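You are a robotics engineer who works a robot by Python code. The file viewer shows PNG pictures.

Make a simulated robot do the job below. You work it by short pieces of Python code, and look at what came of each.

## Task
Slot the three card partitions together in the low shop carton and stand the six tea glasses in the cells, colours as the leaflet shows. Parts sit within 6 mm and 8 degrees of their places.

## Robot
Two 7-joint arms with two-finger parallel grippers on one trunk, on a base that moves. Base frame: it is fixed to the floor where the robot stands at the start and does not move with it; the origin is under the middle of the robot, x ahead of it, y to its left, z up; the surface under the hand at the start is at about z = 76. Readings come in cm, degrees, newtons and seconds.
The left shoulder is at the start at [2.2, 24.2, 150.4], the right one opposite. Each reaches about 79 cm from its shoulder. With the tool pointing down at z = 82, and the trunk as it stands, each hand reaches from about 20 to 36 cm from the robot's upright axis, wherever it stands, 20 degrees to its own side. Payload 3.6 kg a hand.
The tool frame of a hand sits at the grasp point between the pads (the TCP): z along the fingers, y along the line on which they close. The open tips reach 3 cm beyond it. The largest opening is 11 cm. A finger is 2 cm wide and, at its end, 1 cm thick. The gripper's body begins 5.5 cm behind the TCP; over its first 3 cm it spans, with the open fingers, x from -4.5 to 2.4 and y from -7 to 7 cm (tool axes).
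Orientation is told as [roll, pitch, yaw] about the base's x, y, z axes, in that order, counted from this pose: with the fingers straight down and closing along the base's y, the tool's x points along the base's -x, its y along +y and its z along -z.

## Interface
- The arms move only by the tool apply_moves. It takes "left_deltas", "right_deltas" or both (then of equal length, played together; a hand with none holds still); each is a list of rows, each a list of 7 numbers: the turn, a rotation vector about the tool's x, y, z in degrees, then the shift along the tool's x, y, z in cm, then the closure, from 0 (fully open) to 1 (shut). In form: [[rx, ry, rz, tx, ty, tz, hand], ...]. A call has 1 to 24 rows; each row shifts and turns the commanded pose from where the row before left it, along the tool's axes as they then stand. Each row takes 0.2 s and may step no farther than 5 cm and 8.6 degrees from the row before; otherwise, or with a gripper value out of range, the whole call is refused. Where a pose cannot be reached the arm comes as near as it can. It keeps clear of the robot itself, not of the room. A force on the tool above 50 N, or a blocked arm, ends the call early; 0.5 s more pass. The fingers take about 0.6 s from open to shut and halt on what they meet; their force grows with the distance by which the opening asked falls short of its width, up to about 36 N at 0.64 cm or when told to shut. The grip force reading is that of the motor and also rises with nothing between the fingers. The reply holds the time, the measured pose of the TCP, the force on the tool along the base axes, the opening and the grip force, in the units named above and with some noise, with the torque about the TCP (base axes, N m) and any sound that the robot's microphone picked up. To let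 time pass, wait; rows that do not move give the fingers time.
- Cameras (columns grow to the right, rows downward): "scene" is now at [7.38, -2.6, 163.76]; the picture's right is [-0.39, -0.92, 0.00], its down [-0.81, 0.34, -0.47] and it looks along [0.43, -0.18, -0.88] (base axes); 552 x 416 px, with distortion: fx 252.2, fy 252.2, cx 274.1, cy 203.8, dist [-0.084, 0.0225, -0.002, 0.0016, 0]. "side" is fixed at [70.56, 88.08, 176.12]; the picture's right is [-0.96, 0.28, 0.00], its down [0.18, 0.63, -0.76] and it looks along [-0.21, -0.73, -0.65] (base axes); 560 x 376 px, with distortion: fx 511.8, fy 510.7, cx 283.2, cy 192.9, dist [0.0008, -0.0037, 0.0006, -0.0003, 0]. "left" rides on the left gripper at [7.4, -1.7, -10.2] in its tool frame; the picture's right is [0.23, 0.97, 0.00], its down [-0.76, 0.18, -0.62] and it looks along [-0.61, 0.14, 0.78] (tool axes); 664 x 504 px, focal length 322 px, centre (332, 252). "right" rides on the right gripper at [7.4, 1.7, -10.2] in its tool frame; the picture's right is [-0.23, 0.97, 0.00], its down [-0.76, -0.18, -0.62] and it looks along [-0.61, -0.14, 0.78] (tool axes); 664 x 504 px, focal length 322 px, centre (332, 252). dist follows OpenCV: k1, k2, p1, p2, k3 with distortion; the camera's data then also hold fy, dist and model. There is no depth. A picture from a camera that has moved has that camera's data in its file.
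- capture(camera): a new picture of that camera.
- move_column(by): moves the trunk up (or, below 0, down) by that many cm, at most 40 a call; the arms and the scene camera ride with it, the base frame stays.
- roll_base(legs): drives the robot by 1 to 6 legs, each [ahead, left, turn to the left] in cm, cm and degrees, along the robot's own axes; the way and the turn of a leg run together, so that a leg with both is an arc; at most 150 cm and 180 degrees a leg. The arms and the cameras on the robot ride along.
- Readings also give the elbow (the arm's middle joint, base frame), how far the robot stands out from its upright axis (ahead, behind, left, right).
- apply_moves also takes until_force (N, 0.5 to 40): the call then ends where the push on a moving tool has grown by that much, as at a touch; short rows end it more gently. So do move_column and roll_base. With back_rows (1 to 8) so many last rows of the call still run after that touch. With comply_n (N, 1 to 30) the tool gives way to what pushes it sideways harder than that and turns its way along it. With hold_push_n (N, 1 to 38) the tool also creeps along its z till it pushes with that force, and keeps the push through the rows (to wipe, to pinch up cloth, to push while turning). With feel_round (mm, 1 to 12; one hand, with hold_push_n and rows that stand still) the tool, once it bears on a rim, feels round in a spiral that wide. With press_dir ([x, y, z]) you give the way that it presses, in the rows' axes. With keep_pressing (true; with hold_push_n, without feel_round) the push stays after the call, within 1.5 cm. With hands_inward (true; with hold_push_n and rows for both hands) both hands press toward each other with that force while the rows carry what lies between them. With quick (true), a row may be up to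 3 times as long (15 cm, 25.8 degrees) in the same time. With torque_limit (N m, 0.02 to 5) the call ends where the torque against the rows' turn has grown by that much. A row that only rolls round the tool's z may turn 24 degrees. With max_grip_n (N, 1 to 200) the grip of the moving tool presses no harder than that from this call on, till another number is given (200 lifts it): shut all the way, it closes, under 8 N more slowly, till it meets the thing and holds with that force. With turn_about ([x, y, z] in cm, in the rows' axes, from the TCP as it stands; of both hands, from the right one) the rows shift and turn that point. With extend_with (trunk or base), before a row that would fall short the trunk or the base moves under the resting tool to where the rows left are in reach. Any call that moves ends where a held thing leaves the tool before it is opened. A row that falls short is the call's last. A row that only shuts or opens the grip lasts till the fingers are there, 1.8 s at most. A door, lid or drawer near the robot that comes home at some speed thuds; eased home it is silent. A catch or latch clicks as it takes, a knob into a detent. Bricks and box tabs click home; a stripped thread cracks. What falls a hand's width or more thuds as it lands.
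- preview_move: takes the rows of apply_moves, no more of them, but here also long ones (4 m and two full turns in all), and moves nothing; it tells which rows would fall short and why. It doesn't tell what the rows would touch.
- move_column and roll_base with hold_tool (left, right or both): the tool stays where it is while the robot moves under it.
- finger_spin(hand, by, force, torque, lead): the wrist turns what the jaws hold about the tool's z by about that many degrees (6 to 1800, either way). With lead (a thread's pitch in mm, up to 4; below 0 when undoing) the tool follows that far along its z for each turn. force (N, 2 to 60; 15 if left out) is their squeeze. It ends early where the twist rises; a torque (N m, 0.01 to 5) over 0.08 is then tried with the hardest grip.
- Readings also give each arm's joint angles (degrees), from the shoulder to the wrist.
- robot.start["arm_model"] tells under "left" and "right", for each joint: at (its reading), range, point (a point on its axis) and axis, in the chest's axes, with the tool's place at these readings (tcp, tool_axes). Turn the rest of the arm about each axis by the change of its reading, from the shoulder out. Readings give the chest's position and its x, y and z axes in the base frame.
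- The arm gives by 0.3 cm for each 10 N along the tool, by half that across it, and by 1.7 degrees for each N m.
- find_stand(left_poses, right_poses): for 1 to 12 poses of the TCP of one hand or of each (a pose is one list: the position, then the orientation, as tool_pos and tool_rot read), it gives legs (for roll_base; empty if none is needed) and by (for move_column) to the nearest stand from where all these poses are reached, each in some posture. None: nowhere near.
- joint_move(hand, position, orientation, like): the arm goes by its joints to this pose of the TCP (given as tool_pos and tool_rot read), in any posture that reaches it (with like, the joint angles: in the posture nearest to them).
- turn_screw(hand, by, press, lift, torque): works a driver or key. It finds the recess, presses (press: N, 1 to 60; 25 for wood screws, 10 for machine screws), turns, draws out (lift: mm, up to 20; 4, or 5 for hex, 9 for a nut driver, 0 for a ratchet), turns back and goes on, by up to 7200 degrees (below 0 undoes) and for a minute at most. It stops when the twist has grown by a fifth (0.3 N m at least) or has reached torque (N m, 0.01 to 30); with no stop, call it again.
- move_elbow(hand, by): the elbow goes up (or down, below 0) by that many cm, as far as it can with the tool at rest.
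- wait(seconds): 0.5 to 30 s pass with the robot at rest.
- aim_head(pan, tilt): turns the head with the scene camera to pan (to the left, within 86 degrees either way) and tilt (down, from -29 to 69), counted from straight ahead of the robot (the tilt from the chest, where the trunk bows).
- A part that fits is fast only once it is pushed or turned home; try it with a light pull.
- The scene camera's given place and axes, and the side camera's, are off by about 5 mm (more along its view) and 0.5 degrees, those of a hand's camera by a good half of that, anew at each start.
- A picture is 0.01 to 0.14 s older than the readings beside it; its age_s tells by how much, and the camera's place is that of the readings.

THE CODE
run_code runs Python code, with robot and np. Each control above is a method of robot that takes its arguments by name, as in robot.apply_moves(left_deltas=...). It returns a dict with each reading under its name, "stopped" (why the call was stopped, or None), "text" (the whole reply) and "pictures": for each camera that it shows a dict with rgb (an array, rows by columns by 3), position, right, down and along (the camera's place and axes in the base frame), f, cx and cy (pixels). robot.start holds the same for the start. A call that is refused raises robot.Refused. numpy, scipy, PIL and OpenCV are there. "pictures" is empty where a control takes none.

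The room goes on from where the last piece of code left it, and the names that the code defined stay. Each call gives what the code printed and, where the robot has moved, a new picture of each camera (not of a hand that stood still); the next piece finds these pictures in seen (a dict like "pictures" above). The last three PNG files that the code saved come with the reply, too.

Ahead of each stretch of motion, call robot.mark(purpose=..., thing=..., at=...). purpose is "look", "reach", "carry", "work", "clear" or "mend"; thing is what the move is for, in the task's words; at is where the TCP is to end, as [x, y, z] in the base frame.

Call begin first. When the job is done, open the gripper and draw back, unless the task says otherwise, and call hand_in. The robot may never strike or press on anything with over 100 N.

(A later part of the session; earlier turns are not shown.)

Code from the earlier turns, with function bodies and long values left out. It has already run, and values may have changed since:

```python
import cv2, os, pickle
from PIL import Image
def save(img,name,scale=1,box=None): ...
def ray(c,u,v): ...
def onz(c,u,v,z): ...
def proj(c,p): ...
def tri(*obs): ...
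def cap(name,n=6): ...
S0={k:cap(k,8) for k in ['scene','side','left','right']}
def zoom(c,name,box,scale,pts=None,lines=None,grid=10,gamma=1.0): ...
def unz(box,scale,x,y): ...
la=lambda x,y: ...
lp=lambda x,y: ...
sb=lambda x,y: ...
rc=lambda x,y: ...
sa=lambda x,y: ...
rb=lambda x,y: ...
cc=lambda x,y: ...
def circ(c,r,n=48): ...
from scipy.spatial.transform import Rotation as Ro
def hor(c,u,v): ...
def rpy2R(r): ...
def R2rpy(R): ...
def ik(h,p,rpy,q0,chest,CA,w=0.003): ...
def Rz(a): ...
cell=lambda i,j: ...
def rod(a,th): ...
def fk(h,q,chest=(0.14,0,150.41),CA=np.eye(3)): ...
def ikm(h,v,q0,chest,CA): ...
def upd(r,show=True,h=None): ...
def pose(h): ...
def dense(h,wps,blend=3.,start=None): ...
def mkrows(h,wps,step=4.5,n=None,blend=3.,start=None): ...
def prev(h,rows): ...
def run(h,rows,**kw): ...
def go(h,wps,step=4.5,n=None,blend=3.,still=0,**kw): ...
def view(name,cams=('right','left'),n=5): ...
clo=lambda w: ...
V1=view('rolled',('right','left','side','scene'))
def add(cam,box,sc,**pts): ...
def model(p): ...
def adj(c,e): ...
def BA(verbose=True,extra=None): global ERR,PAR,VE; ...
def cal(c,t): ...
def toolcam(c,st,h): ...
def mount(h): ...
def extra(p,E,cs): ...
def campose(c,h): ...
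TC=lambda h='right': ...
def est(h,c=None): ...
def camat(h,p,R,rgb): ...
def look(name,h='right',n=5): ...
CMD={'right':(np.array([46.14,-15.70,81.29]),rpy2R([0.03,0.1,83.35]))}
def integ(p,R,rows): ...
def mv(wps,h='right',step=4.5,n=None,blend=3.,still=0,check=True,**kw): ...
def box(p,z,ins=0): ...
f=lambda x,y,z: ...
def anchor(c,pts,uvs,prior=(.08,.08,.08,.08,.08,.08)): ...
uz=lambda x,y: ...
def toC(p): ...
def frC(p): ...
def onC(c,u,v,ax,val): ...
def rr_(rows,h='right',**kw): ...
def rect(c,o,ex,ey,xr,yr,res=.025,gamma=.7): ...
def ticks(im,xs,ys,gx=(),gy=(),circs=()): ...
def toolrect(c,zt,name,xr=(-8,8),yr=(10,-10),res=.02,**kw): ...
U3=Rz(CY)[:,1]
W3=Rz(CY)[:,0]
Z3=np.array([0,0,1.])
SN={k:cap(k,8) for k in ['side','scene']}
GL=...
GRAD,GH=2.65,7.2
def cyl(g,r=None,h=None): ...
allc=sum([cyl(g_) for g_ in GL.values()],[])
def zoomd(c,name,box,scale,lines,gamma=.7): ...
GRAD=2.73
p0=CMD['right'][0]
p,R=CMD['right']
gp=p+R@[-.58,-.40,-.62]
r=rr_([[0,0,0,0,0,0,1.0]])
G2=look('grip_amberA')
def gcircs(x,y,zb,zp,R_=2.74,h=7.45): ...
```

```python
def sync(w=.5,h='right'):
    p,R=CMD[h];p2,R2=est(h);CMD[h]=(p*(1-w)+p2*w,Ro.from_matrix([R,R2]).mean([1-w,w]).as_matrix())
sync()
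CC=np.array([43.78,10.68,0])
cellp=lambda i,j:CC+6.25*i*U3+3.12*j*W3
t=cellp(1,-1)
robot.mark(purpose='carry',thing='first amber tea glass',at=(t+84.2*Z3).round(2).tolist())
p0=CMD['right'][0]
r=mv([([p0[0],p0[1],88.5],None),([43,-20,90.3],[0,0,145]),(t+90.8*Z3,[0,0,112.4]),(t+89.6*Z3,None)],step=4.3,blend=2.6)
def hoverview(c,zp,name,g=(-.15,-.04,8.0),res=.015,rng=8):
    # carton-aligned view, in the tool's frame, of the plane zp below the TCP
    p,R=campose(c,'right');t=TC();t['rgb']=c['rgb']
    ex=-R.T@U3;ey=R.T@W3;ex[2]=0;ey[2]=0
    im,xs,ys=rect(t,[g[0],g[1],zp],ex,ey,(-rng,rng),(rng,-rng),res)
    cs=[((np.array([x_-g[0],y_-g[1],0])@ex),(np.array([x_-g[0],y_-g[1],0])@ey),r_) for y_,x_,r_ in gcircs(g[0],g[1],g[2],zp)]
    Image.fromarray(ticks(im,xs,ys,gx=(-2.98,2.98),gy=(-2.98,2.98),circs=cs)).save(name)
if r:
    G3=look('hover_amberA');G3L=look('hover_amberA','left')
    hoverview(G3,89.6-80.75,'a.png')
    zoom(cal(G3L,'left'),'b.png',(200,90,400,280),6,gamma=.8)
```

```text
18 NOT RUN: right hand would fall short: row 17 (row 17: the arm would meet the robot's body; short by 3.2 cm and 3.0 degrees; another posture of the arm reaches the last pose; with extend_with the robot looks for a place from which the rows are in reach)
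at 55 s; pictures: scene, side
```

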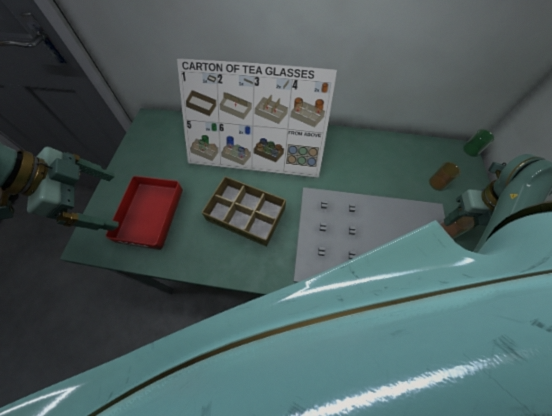

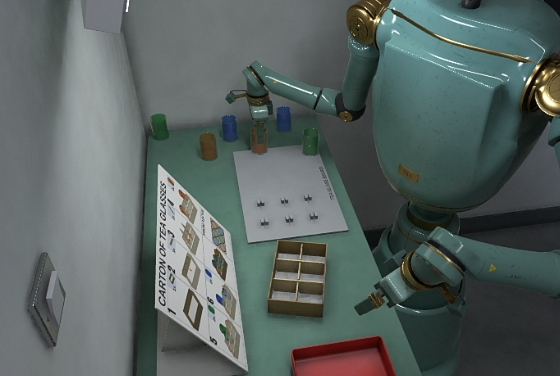

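```python
def pv(wps,step=4.5,n=None,blend=2.6,tail=(),h='right',start=None):
    rows=mkrows(h,wps,step,n,blend,start=start or CMD[h])+list(tail)
    return len(rows),robot.preview_move(**{h+'_deltas':rows})['text'][:230]
for yaw in [112.4,202.4]:
  for mid in [[43,-20,90.3],[48,-15,90.3],[40,-10,90.5],[43,-15,93]]:
    for n in [18,22]:
        print(yaw,mid,pv([([p0[0],p0[1],88.5],None),(mid,[0,0,(173+yaw)/2]),(t+90.8*Z3,[0,0,yaw]),(t+89.6*Z3,None)],n=n,tail=[[0,0,0,0,0,2.7,1]]*2))
```

```text
112.4 [43, -20, 90.3] (20, "right hand would fall short: row 17 (row 17: the arm would meet the robot's body; short by 3.2 cm and 3.0 degrees; another posture of the arm reaches the last pose; with extend_with the robot looks for a place from which the rows ")
112.4 [43, -20, 90.3] (24, "right hand would fall short: row 22 (row 22: the arm would meet the robot's body; short by 1.2 cm and 0.0 degrees; another posture of the arm reaches the last pose; with extend_with the robot looks for a place from which the rows ")
112.4 [48, -15, 90.3] (20, "right hand would fall short: row 16 (row 16: the arm would meet the robot's body; short by 3.1 cm and 3.0 degrees; another posture of the arm reaches the last pose; with extend_with the robot looks for a place from which the rows ")
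112.4 [48, -15, 90.3] (24, "right hand would fall short: row 20 (row 20: the arm would meet the robot's body; short by 3.5 cm and 3.0 degrees; another posture of the arm reaches the last pose; with extend_with the robot looks for a place from which the rows ")
112.4 [40, -10, 90.5] (20, "right hand would fall short: row 17 (row 17: the arm would meet the robot's body; short by 2.3 cm and 2.0 degrees; another posture of the arm reaches the last pose; with extend_with the robot looks for a place from which the rows ")
112.4 [40, -10, 90.5] (24, "right hand would fall short: row 21 (row 21: the arm would meet the robot's body; short by 2.6 cm and 3.0 degrees; another posture of the arm reaches the last pose; with extend_with the robot looks for a place from which the rows ")
112.4 [43, -15, 93] (20, "right hand would fall short: row 17 (row 17: the arm would meet the robot's body; short by 1.0 cm and 1.0 degrees; another posture of the arm reaches the last pose; with extend_with the robot looks for a place from which the rows ")
112.4 [43, -15, 93] (24, "right hand would fall short: row 22 (row 22: the arm would meet the robot's body; short by 1.2 cm and 0.0 degrees; another posture of the arm reaches the last pose; with extend_with the robot looks for a place from which the rows ")
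202.4 [43, -20, 90.3] (20, 'every row is in reach')
202.4 [43, -20, 90.3] (24, 'every row is in reach')
202.4 [48, -15, 90.3] (20, 'every row is in reach')
202.4 [48, -15, 90.3] (24, "right hand would fall short: row 22 (row 22: the arm would meet the robot's body; short by 1.1 cm and 0.0 degrees; another posture of the arm reaches the last pose; with extend_with the robot looks for a place from which the rows ")
202.4 [40, -10, 90.5] (20, 'every row is in reach')
202.4 [40, -10, 90.5] (24, 'every row is in reach')
202.4 [43, -15, 93] (20, 'every row is in reach')
202.4 [43, -15, 93] (24, 'every row is in reach')
at 55 s; pictures: scene, side
```

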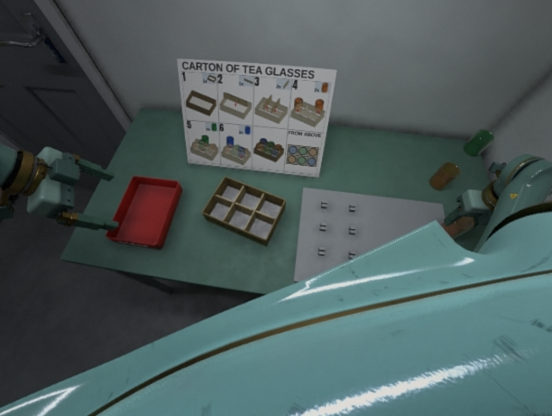

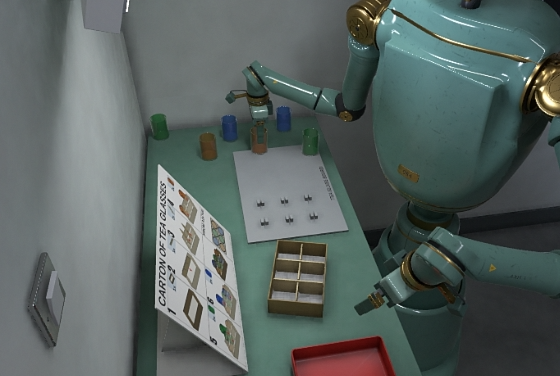

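```python
r=mv([([p0[0],p0[1],88.5],None),([41,-15,90.5],[0,0,188]),(t+90.8*Z3,[0,0,202.4]),(t+89.6*Z3,None)],n=19,blend=2.6)
if r:
    G3=look('hover_amberA');G3L=look('hover_amberA','left')
    hoverview(G3,89.6-80.75,'a.png')
    zoom(cal(G3L,'left'),'b.png',(200,90,400,280),6,gamma=.8)
```

```text
t 59.4 stopped None tool_pos=[43.6, 17.94, 89.8] tool_rot=[0.0, -0.4, -157.9] force=[0.6, 0.4, -1.7] moment=[0.0, 0.0, 0.0] width=5.37 gripper_force=13.7 joint angles=[34.3, -13.5, -29.4, 73.9, 133.6, 135.5, -15.7] elbow=[28.12, -6.08, 103.47]
["right joints allow a turn about the tool's z of: [0.0, -170.0]"]
19 rows; cmd [43.3  17.65 89.6 ]
hover_amberA est [43.49 17.84 89.69] [  -0.     -0.33 -157.88]
hover_amberA est [ 34.99  36.15 101.02] [-3.000e-02 -2.804e+01 -6.795e+01]
at 59 s; pictures: scene, right, side, a.png, b.png
```

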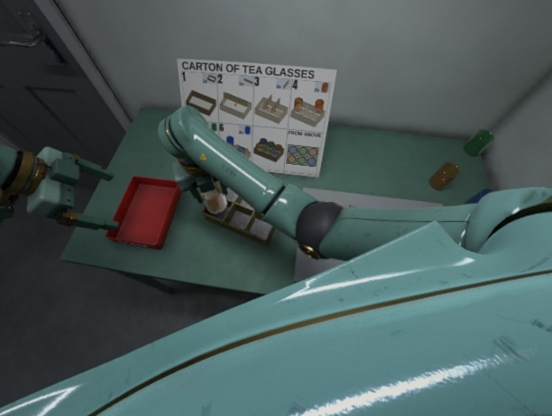

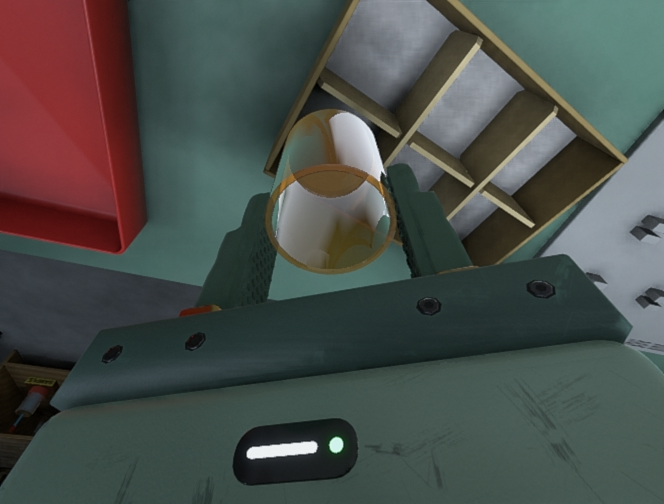

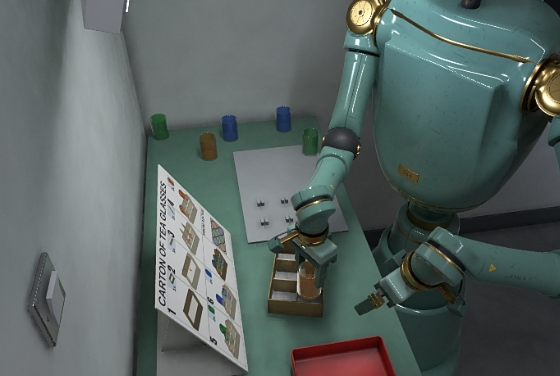

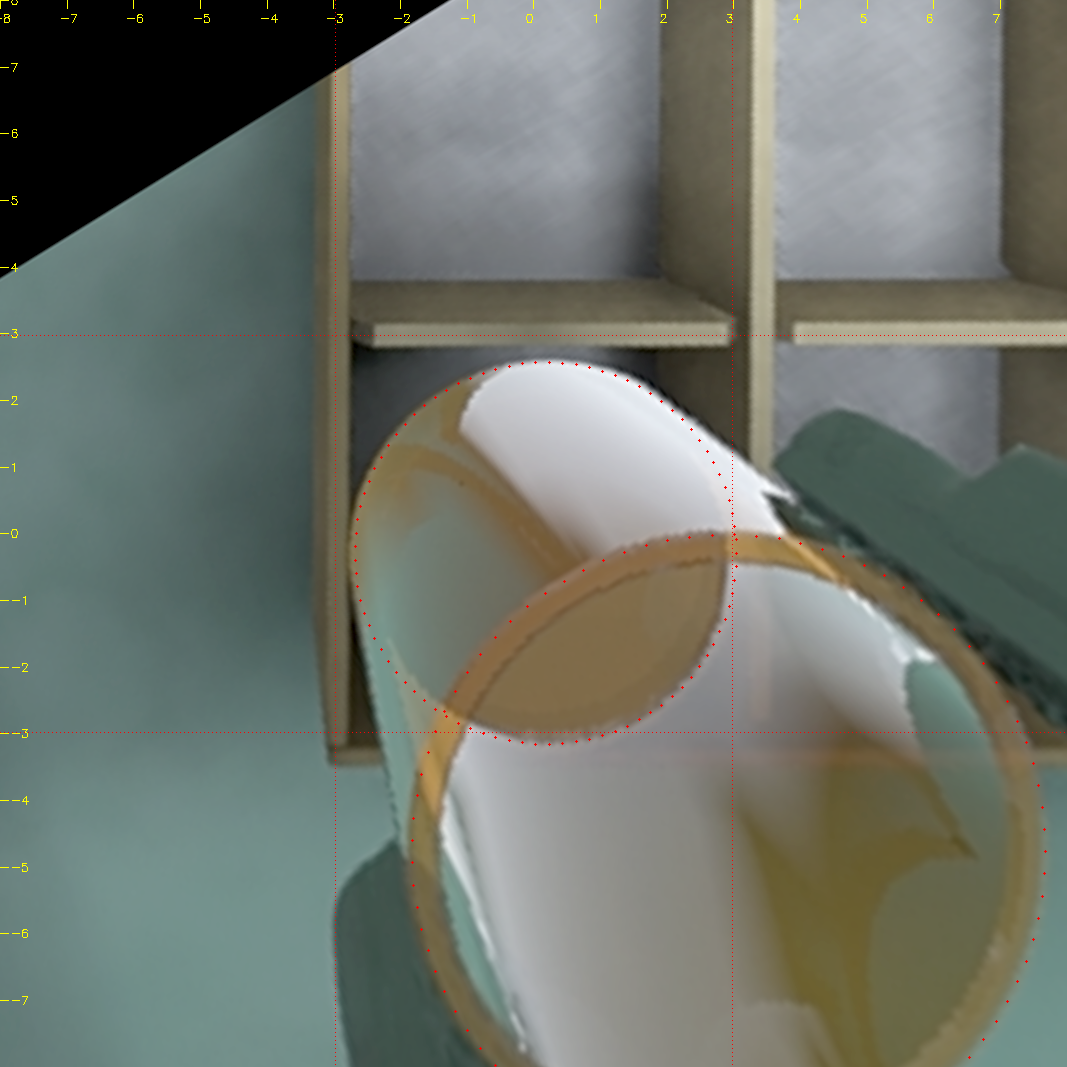

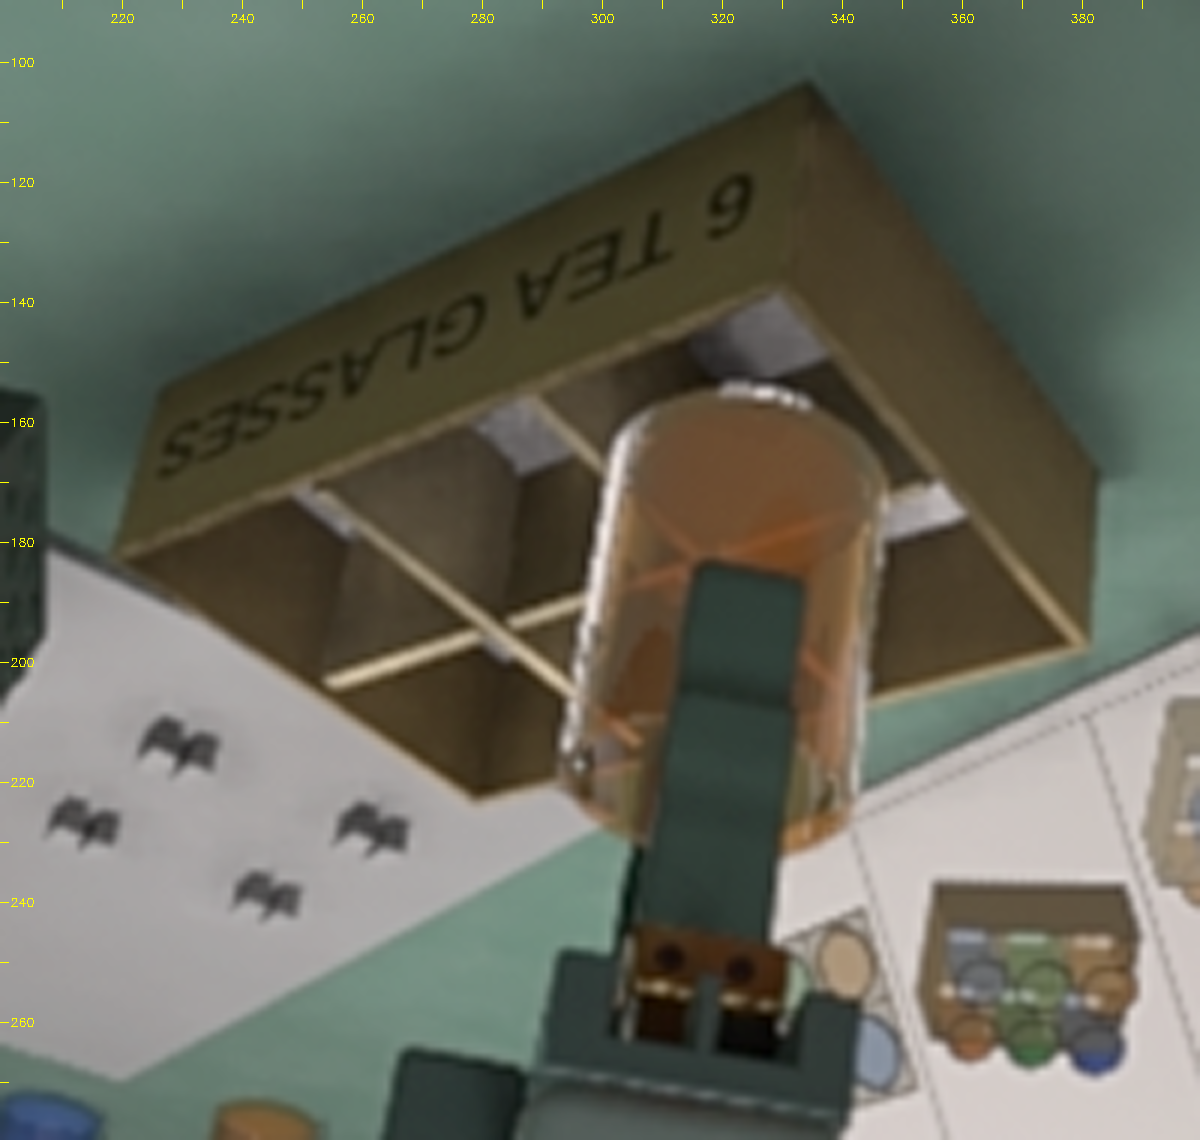

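```python
def lower(dx,dy,depth,force=3):
    p,R=CMD['right'];s=R.T@(-dx*U3+dy*W3);dn=R.T@(-Z3)
    head=[.2,.25,.25,.25];tail=[.35,.22,.15,.12,.1,.1]
    mid=depth-.1-sum(head)-sum(tail);k=int(np.ceil(mid/.5))
    rows=[[0,0,0,*(s+.1*dn),1.]]+[[0,0,0,*(d*dn),1.] for d in head+[mid/k]*k+tail]+[[0,0,0,0,0,0,1.]]*2
    rows=[[float(a) for a in r_] for r_ in rows]
    t_=robot.preview_move(right_deltas=rows)['text']
    if 'every row is in reach' not in t_: print('NOT RUN',t_);return None
    return rr_(rows,until_force=force)
r=lower(.28,-.15,5.65)
if r:
    G4=look('in_amberA');G4L=look('in_amberA','left')
    hoverview(G4,3.5,'a.png')
    zoom(cal(G4L,'left'),'b.png',(200,90,400,280),6,gamma=.8)
```

```text
t 63.7 stopped stopped in row 19 (right hand): the force on the tool changed by as much as was asked; the commanded pose now lies on the row's line, as far along as the tool got tool_pos=[43.31, 17.66, 84.31] tool_rot=[-0.1, -0.3, -157.8] force=[0.0, -0.1, -0.8] moment=[0.01, 0.0, -0.02] width=5.38 gripper_force=13.2 joint angles=[32.3, -12.6, -30.5, 66.8, 143.3, 120.2, -6.0] elbow=[27.23, -6.62, 102.59]
["right joints allow a turn about the tool's z of: [0.0, -180.0]", "stopped in row 19 (right hand): the force on the tool changed by as much as was asked; the commanded pose now lies on the row's line, as far along as the tool got"]
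cmd [43.24 17.61 84.24]
in_amberA est [43.24 17.61 84.24] [-3.000e-02 -2.800e-01 -1.578e+02]
in_amberA est [ 34.97  36.17 101.01] [-4.000e-02 -2.806e+01 -6.795e+01]
at 64 s; pictures: scene, right, side, a.png, b.png
```

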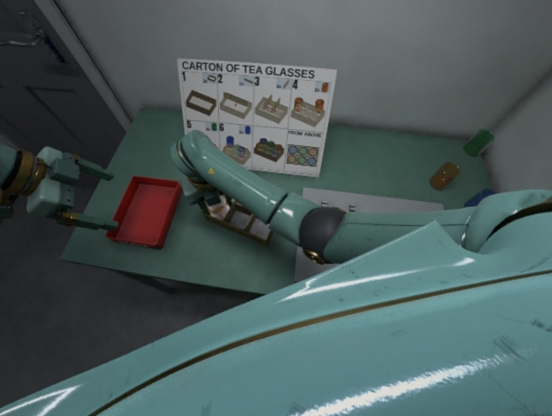

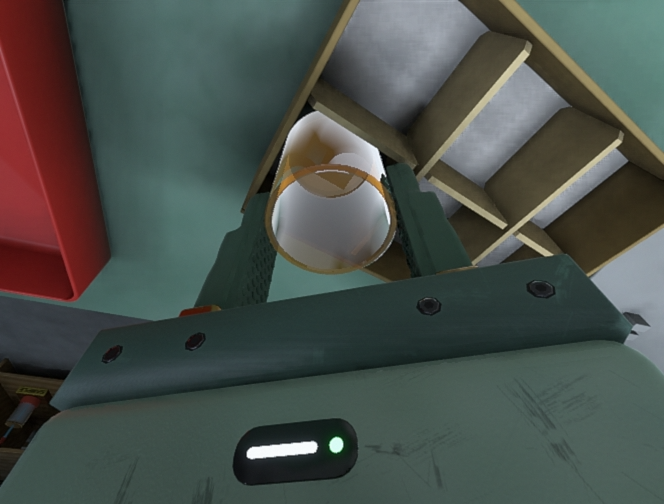

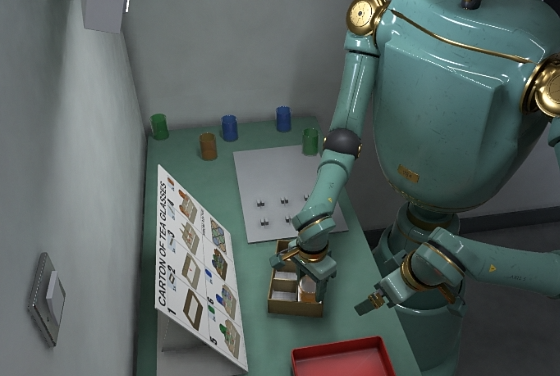

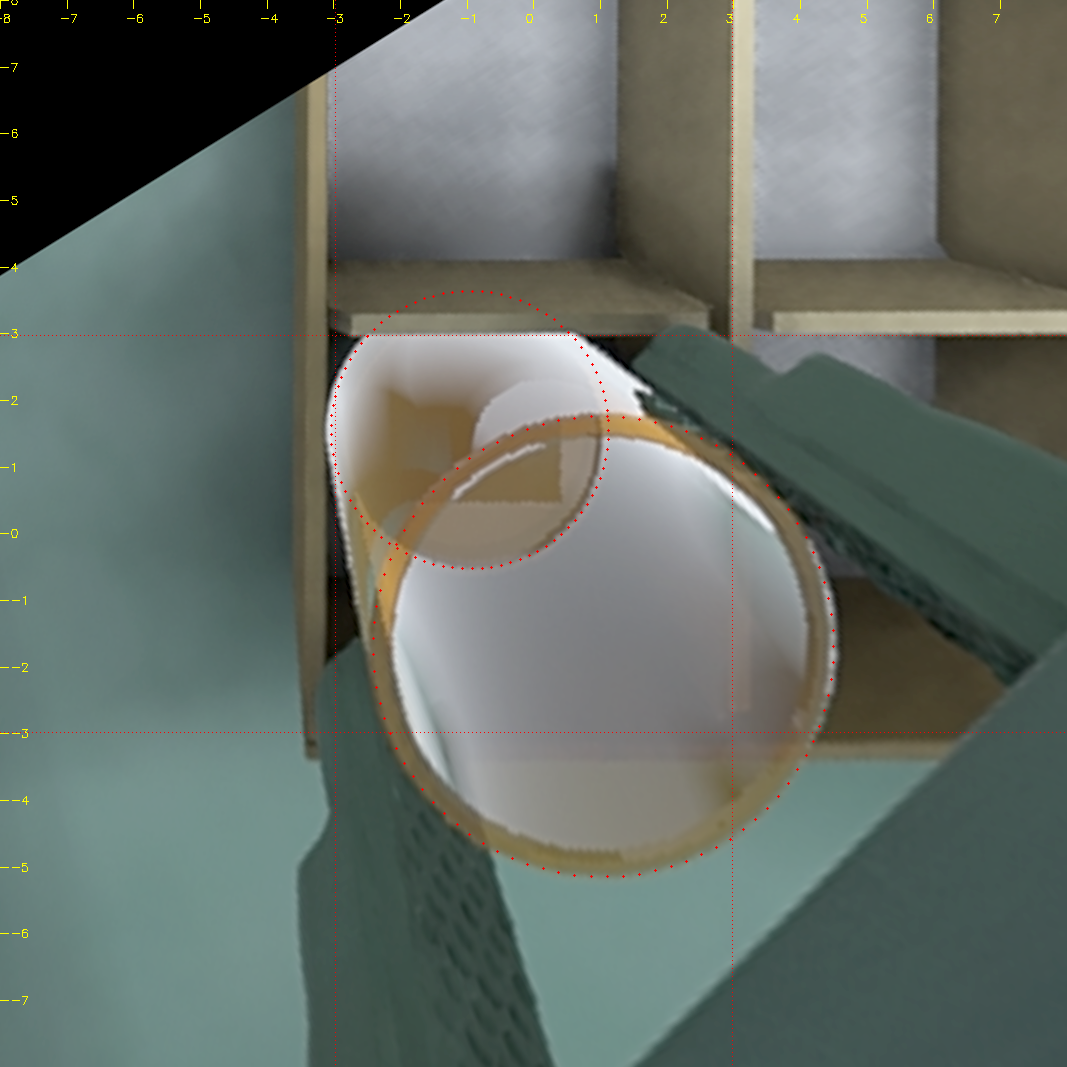

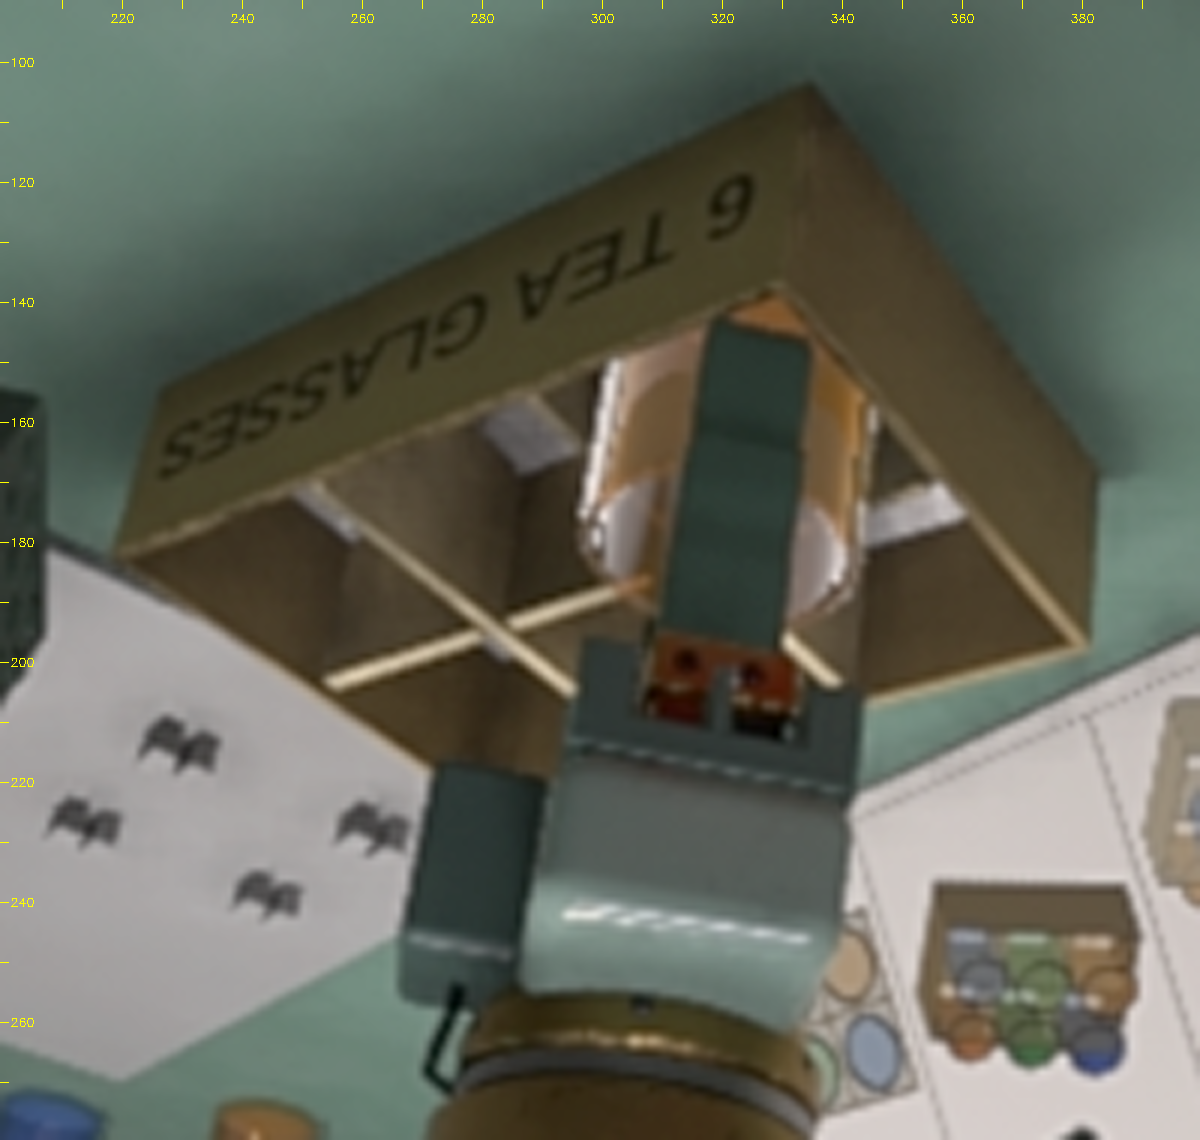

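```python
def release(name,w=7.1):
    p=CMD['right'][0]
    robot.mark(purpose='clear',thing=name,at=[round(p[0],2),round(p[1],2),89.0])
    rr_([[0,0,0,0,0,0,clo(w)]]);sync(.7)
release('first amber tea glass')
gp=np.array([55.55,-48.5,84.1])
robot.mark(purpose='reach',thing='second amber tea glass',at=gp.round(2).tolist())
p0=CMD['right'][0]
r=mv([([p0[0],p0[1],90.0],None),([gp[0],gp[1],90.0],[0,0,180],clo(8.5)),(gp,None)],step=4.5,blend=2.6)
if r:
    G1=look('at_amberB');G1L=look('at_amberB','left')
    zb=est('right')[0][2]-76.05
    im,xs,ys=toolrect(G1,zb-7.45,'a.png',circs=gcircs(-.15,-.04,zb,zb-7.45),xr=(-6,6),yr=(6,-5),res=.0125)
    zoom(cal(G1L,'left'),'b.png',(200,90,400,280),4,gamma=.8)
```

```text
t 64.3 stopped None tool_pos=[43.35, 17.7, 84.27] tool_rot=[-0.1, -0.3, -157.8] force=[-0.1, -0.7, 0.2] moment=[0.02, -0.01, 0.0] width=7.07 gripper_force=0.1 joint angles=[32.4, -12.7, -30.4, 66.6, 143.3, 120.0, -6.0] elbow=[27.28, -6.55, 102.81]
["right joints allow a turn about the tool's z of: [0.0, -180.0]"]
cmd [43.24 17.61 84.24]
t 68.8 stopped None tool_pos=[55.43, -48.83, 84.28] tool_rot=[-0.1, 0.2, 179.9] force=[0.1, -2.0, 1.1] moment=[-0.13, 0.05, 0.0] width=8.6 gripper_force=0.7 joint angles=[21.7, 28.7, 53.3, 62.0, 143.1, 116.7, -73.1] elbow=[31.39, -32.71, 103.62]
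["right joints allow a turn about the tool's z of: [260.0, -110.0]"]
20 rows; cmd [ 55.55 -48.5   84.1 ]
at_amberB est [ 55.44 -48.9   84.19] [2.0000e-02 2.5000e-01 1.7991e+02]
at_amberB est [ 34.97  36.14 101.01] [-3.000e-02 -2.805e+01 -6.795e+01]
at 69 s; pictures: scene, right, side, a.png, b.png
```

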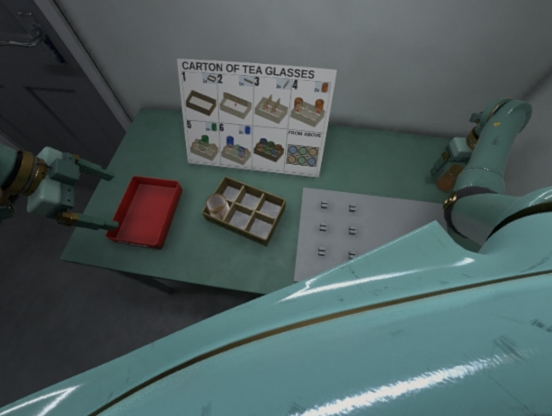

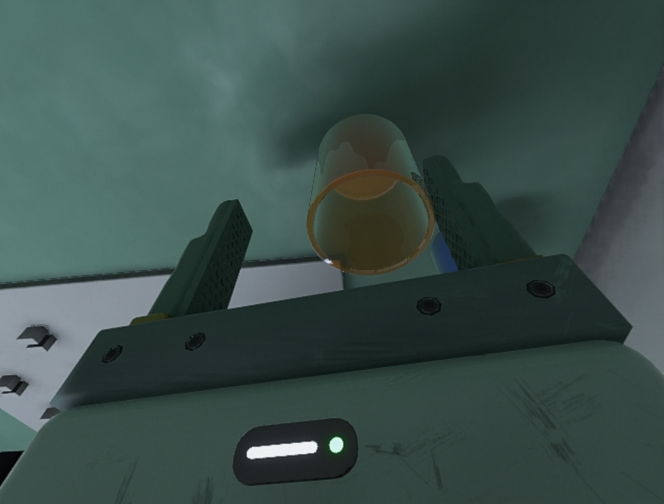

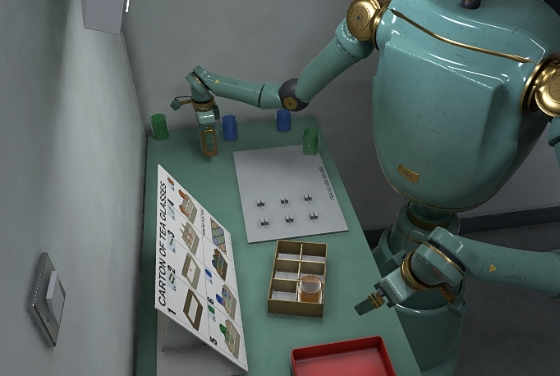

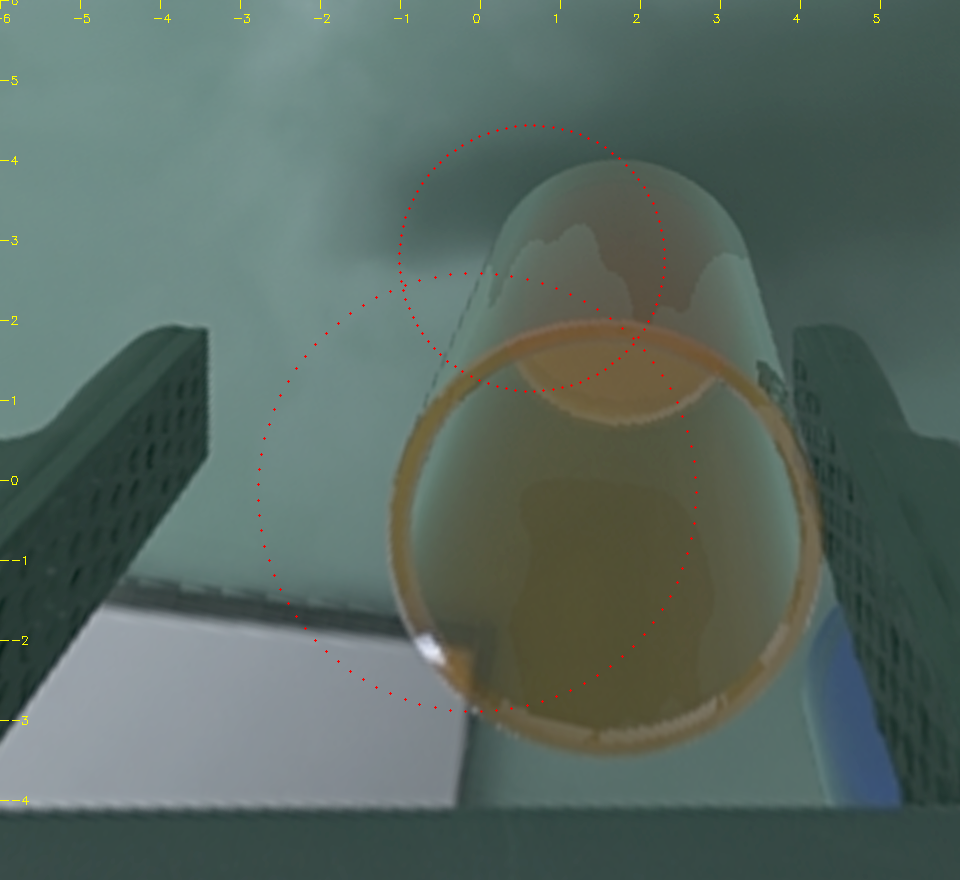

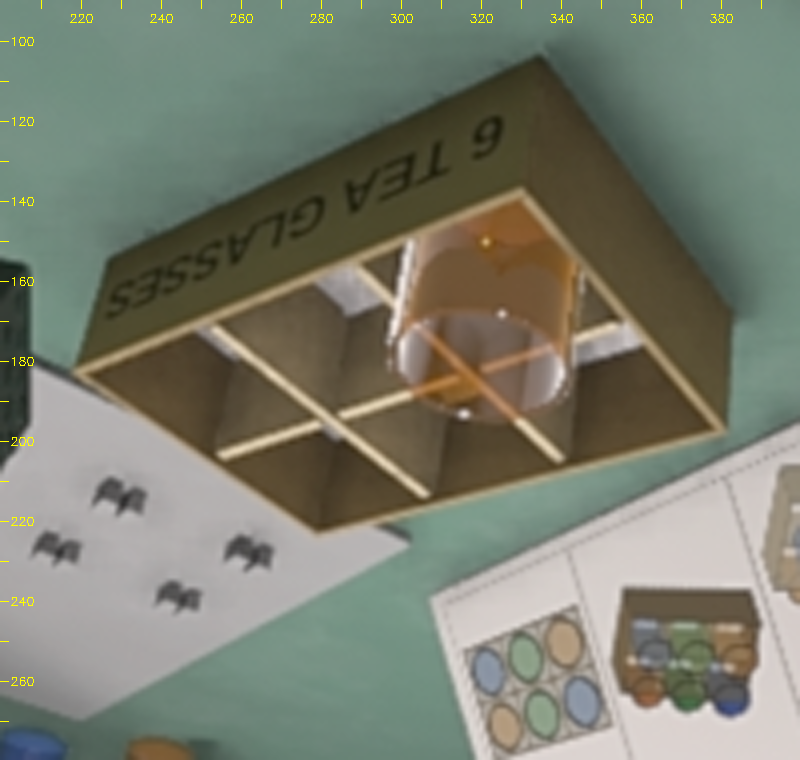

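```python
robot.mark(purpose='mend',thing='second amber tea glass',at=[54.75,-50.7,84.1])
r=rr_([[0,0,0,-.15,.5,0,clo(8.3)],[0,0,0,-.35,.85,0,clo(7.6)],[0,0,0,-.2,.5,0.05,clo(6.8)]])
G1=look('at_amberB2')
zb=est('right')[0][2]-76.05
im,xs,ys=toolrect(G1,zb-7.45,'a.png',circs=gcircs(-.15,-.04,zb,zb-7.45),xr=(-6,6),yr=(6,-5),res=.0125)
SN2={k:cap(k,6) for k in ['side']}
GH=7.45
zoomd(cal(SN2['side'],'side'),'c.png',(140,95,340,175),7,[l[::3] for l in sum([cyl(g_) for g_ in GL.values()],[])])
```

```text
t 70.0 stopped None tool_pos=[54.76, -50.56, 84.3] tool_rot=[-0.1, 0.1, 180.0] force=[-0.2, -0.9, -0.2] moment=[0.04, 0.01, 0.0] width=7.02 gripper_force=0.0 joint angles=[22.0, 29.8, 56.2, 60.0, 142.2, 115.5, -75.4] elbow=[31.58, -33.08, 103.87]
["right joints allow a turn about the tool's z of: [260.0, -110.0]"]
cmd [ 54.85 -50.35  84.05]
at_amberB2 est [ 54.74 -50.54  84.19] [-6.0000e-02  1.4000e-01  1.7994e+02]
at 70 s; pictures: scene, right, side, a.png, c.png
```

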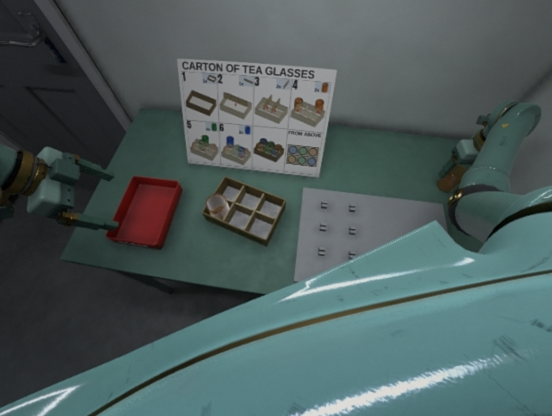

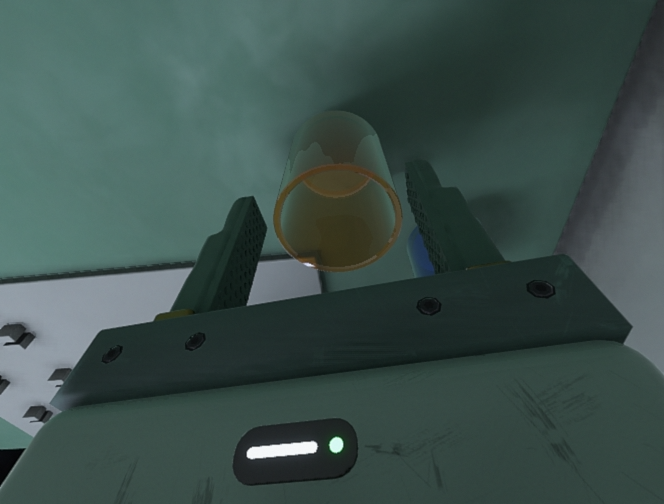

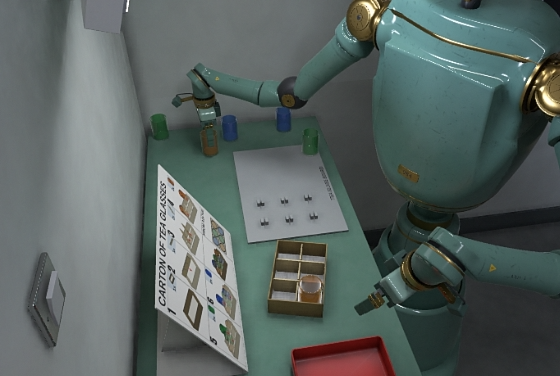

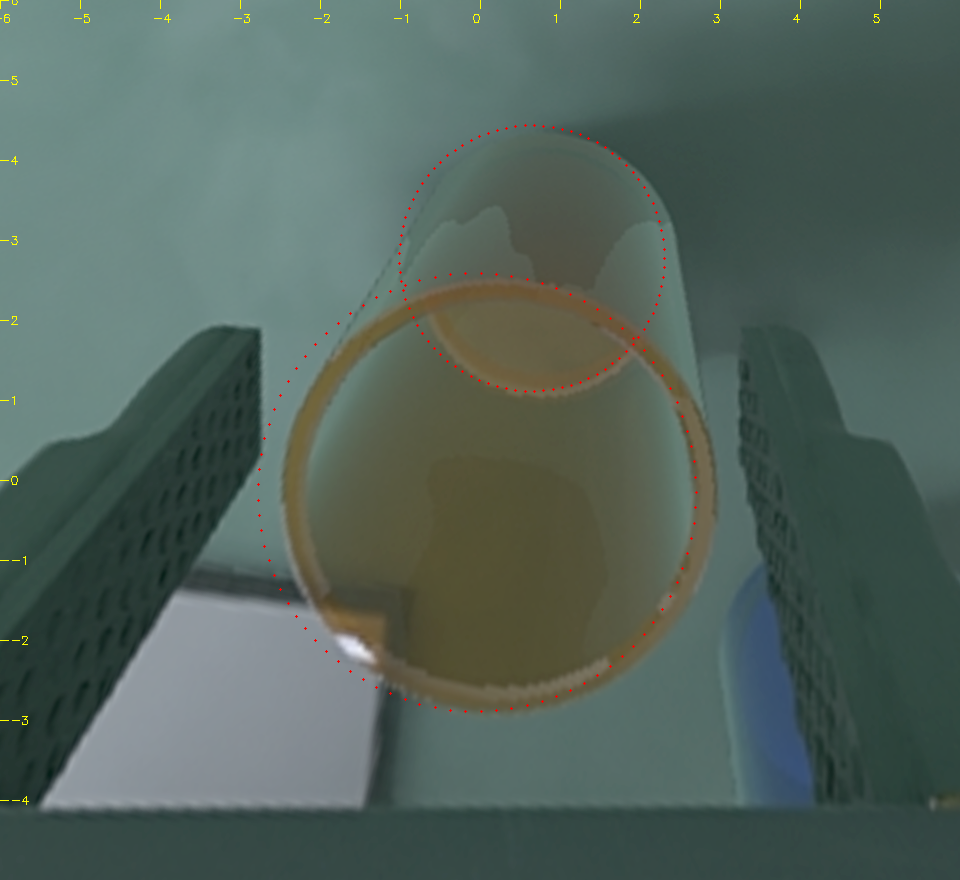

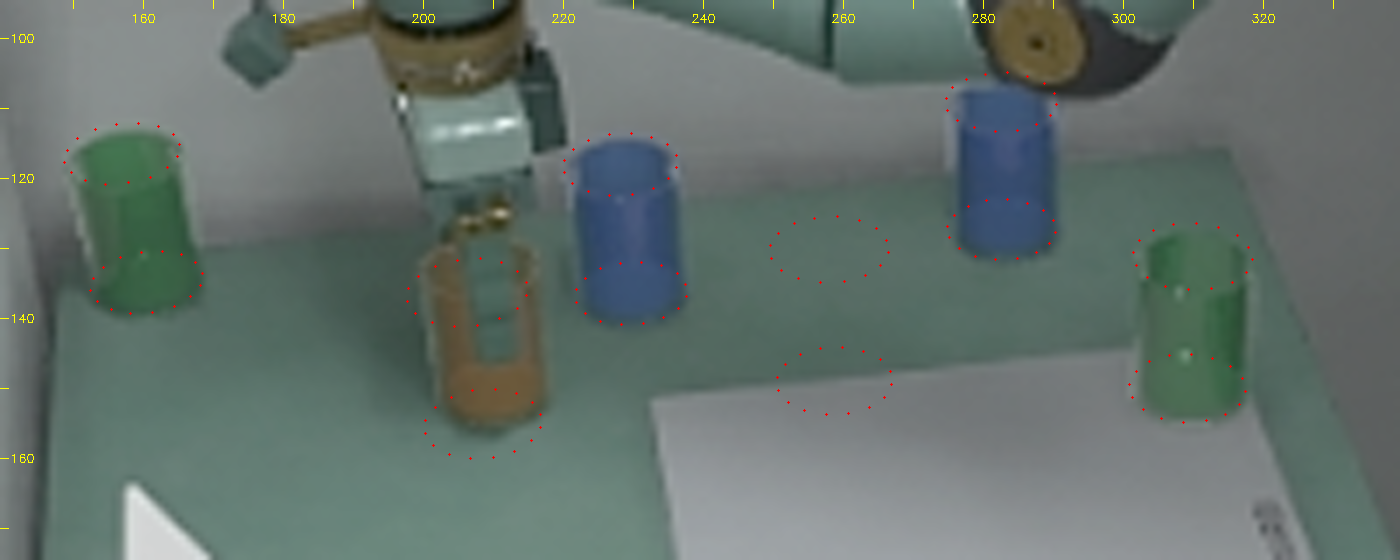

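```python
def mkrows(h,wps,step=4.5,n=None,blend=3.,start=None):
    at,Ls=dense(h,wps,blend,start)
    def prof(n):
        v=np.ones(n)
        if n>=9: v[:3]=[.33,.52,.78];v[-3:]=[.72,.45,.25]
        elif n>=6: v[0]=v[-1]=.4;v[1]=v[-2]=.75
        elif n>=3: v[0]=v[-1]=.6
        return v
    if n is None:
        n=1
        while Ls/prof(n).sum()>step: n+=1
    v=prof(n);xs=np.r_[0,np.cumsum(v)]/v.sum()*Ls
    rows=[];p0,Ra,_=at(0)
    for x in xs[1:]:
        p1,Rb,g=at(x)
        rows.append([*np.degrees(Ro.from_matrix(Ra.T@Rb).as_rotvec()),*(Ra.T@(p1-p0)),g]);p0,Ra=p1,Rb
    return [[float(a) for a in r] for r in rows]
robot.mark(purpose='reach',thing='second amber tea glass',at=[54.75,-50.8,84.1])
r=rr_([[0,0,0,-.03,.24,0.08,clo(6.2)],[0,0,0,0,0,0,1.]])
sync(.7)
t=cellp(-1,1)+[-.05,-.05,0]
robot.mark(purpose='carry',thing='second amber tea glass',at=(t+84.2*Z3).round(2).tolist())
p0=CMD['right'][0]
r=mv([([p0[0],p0[1],88.0],None),([46,-18,90.5],[0,0,193]),(t+90.8*Z3,[0,0,202.4]),(t+89.6*Z3,None)],step=4.4,blend=2.2)
if r:
    G3=look('hover_amberB');G3L=look('hover_amberB','left')
    hoverview(G3,est('right')[0][2]-80.8,'a.png')
    zoom(cal(G3L,'left'),'b.png',(200,90,400,280),4,gamma=.8)
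```

```text
t 71.8 stopped None tool_pos=[54.83, -50.75, 84.23] tool_rot=[0.0, 0.1, 179.9] force=[-0.4, -0.9, -0.2] moment=[0.02, -0.01, 0.0] width=5.27 gripper_force=15.0 joint angles=[22.1, 30.1, 56.4, 59.4, 142.3, 115.2, -75.5] elbow=[31.79, -33.14, 104.26]
["right joints allow a turn about the tool's z of: [260.0, -110.0]"]
cmd [ 54.82 -50.59  83.97]
t 75.6 stopped None tool_pos=[44.28, 3.66, 89.75] tool_rot=[0.0, -0.1, -157.6] force=[-0.2, -0.8, -1.5] moment=[0.0, -0.01, -0.03] width=5.27 gripper_force=14.8 joint angles=[21.3, 5.3, -25.0, 102.6, 126.6, 155.1, -36.1] elbow=[26.86, -17.58, 98.86]
["right joints allow a turn about the tool's z of: [60.0, -170.0]"]
17 rows; cmd [44.21  3.66 89.6 ]
hover_amberB est [44.21  3.63 89.72] [ 8.0000e-02 -8.0000e-02 -1.5766e+02]
hover_amberB est [ 34.97  36.15 101.02] [-3.000e-02 -2.805e+01 -6.795e+01]
at 76 s; pictures: scene, right, side, a.png, b.png
```

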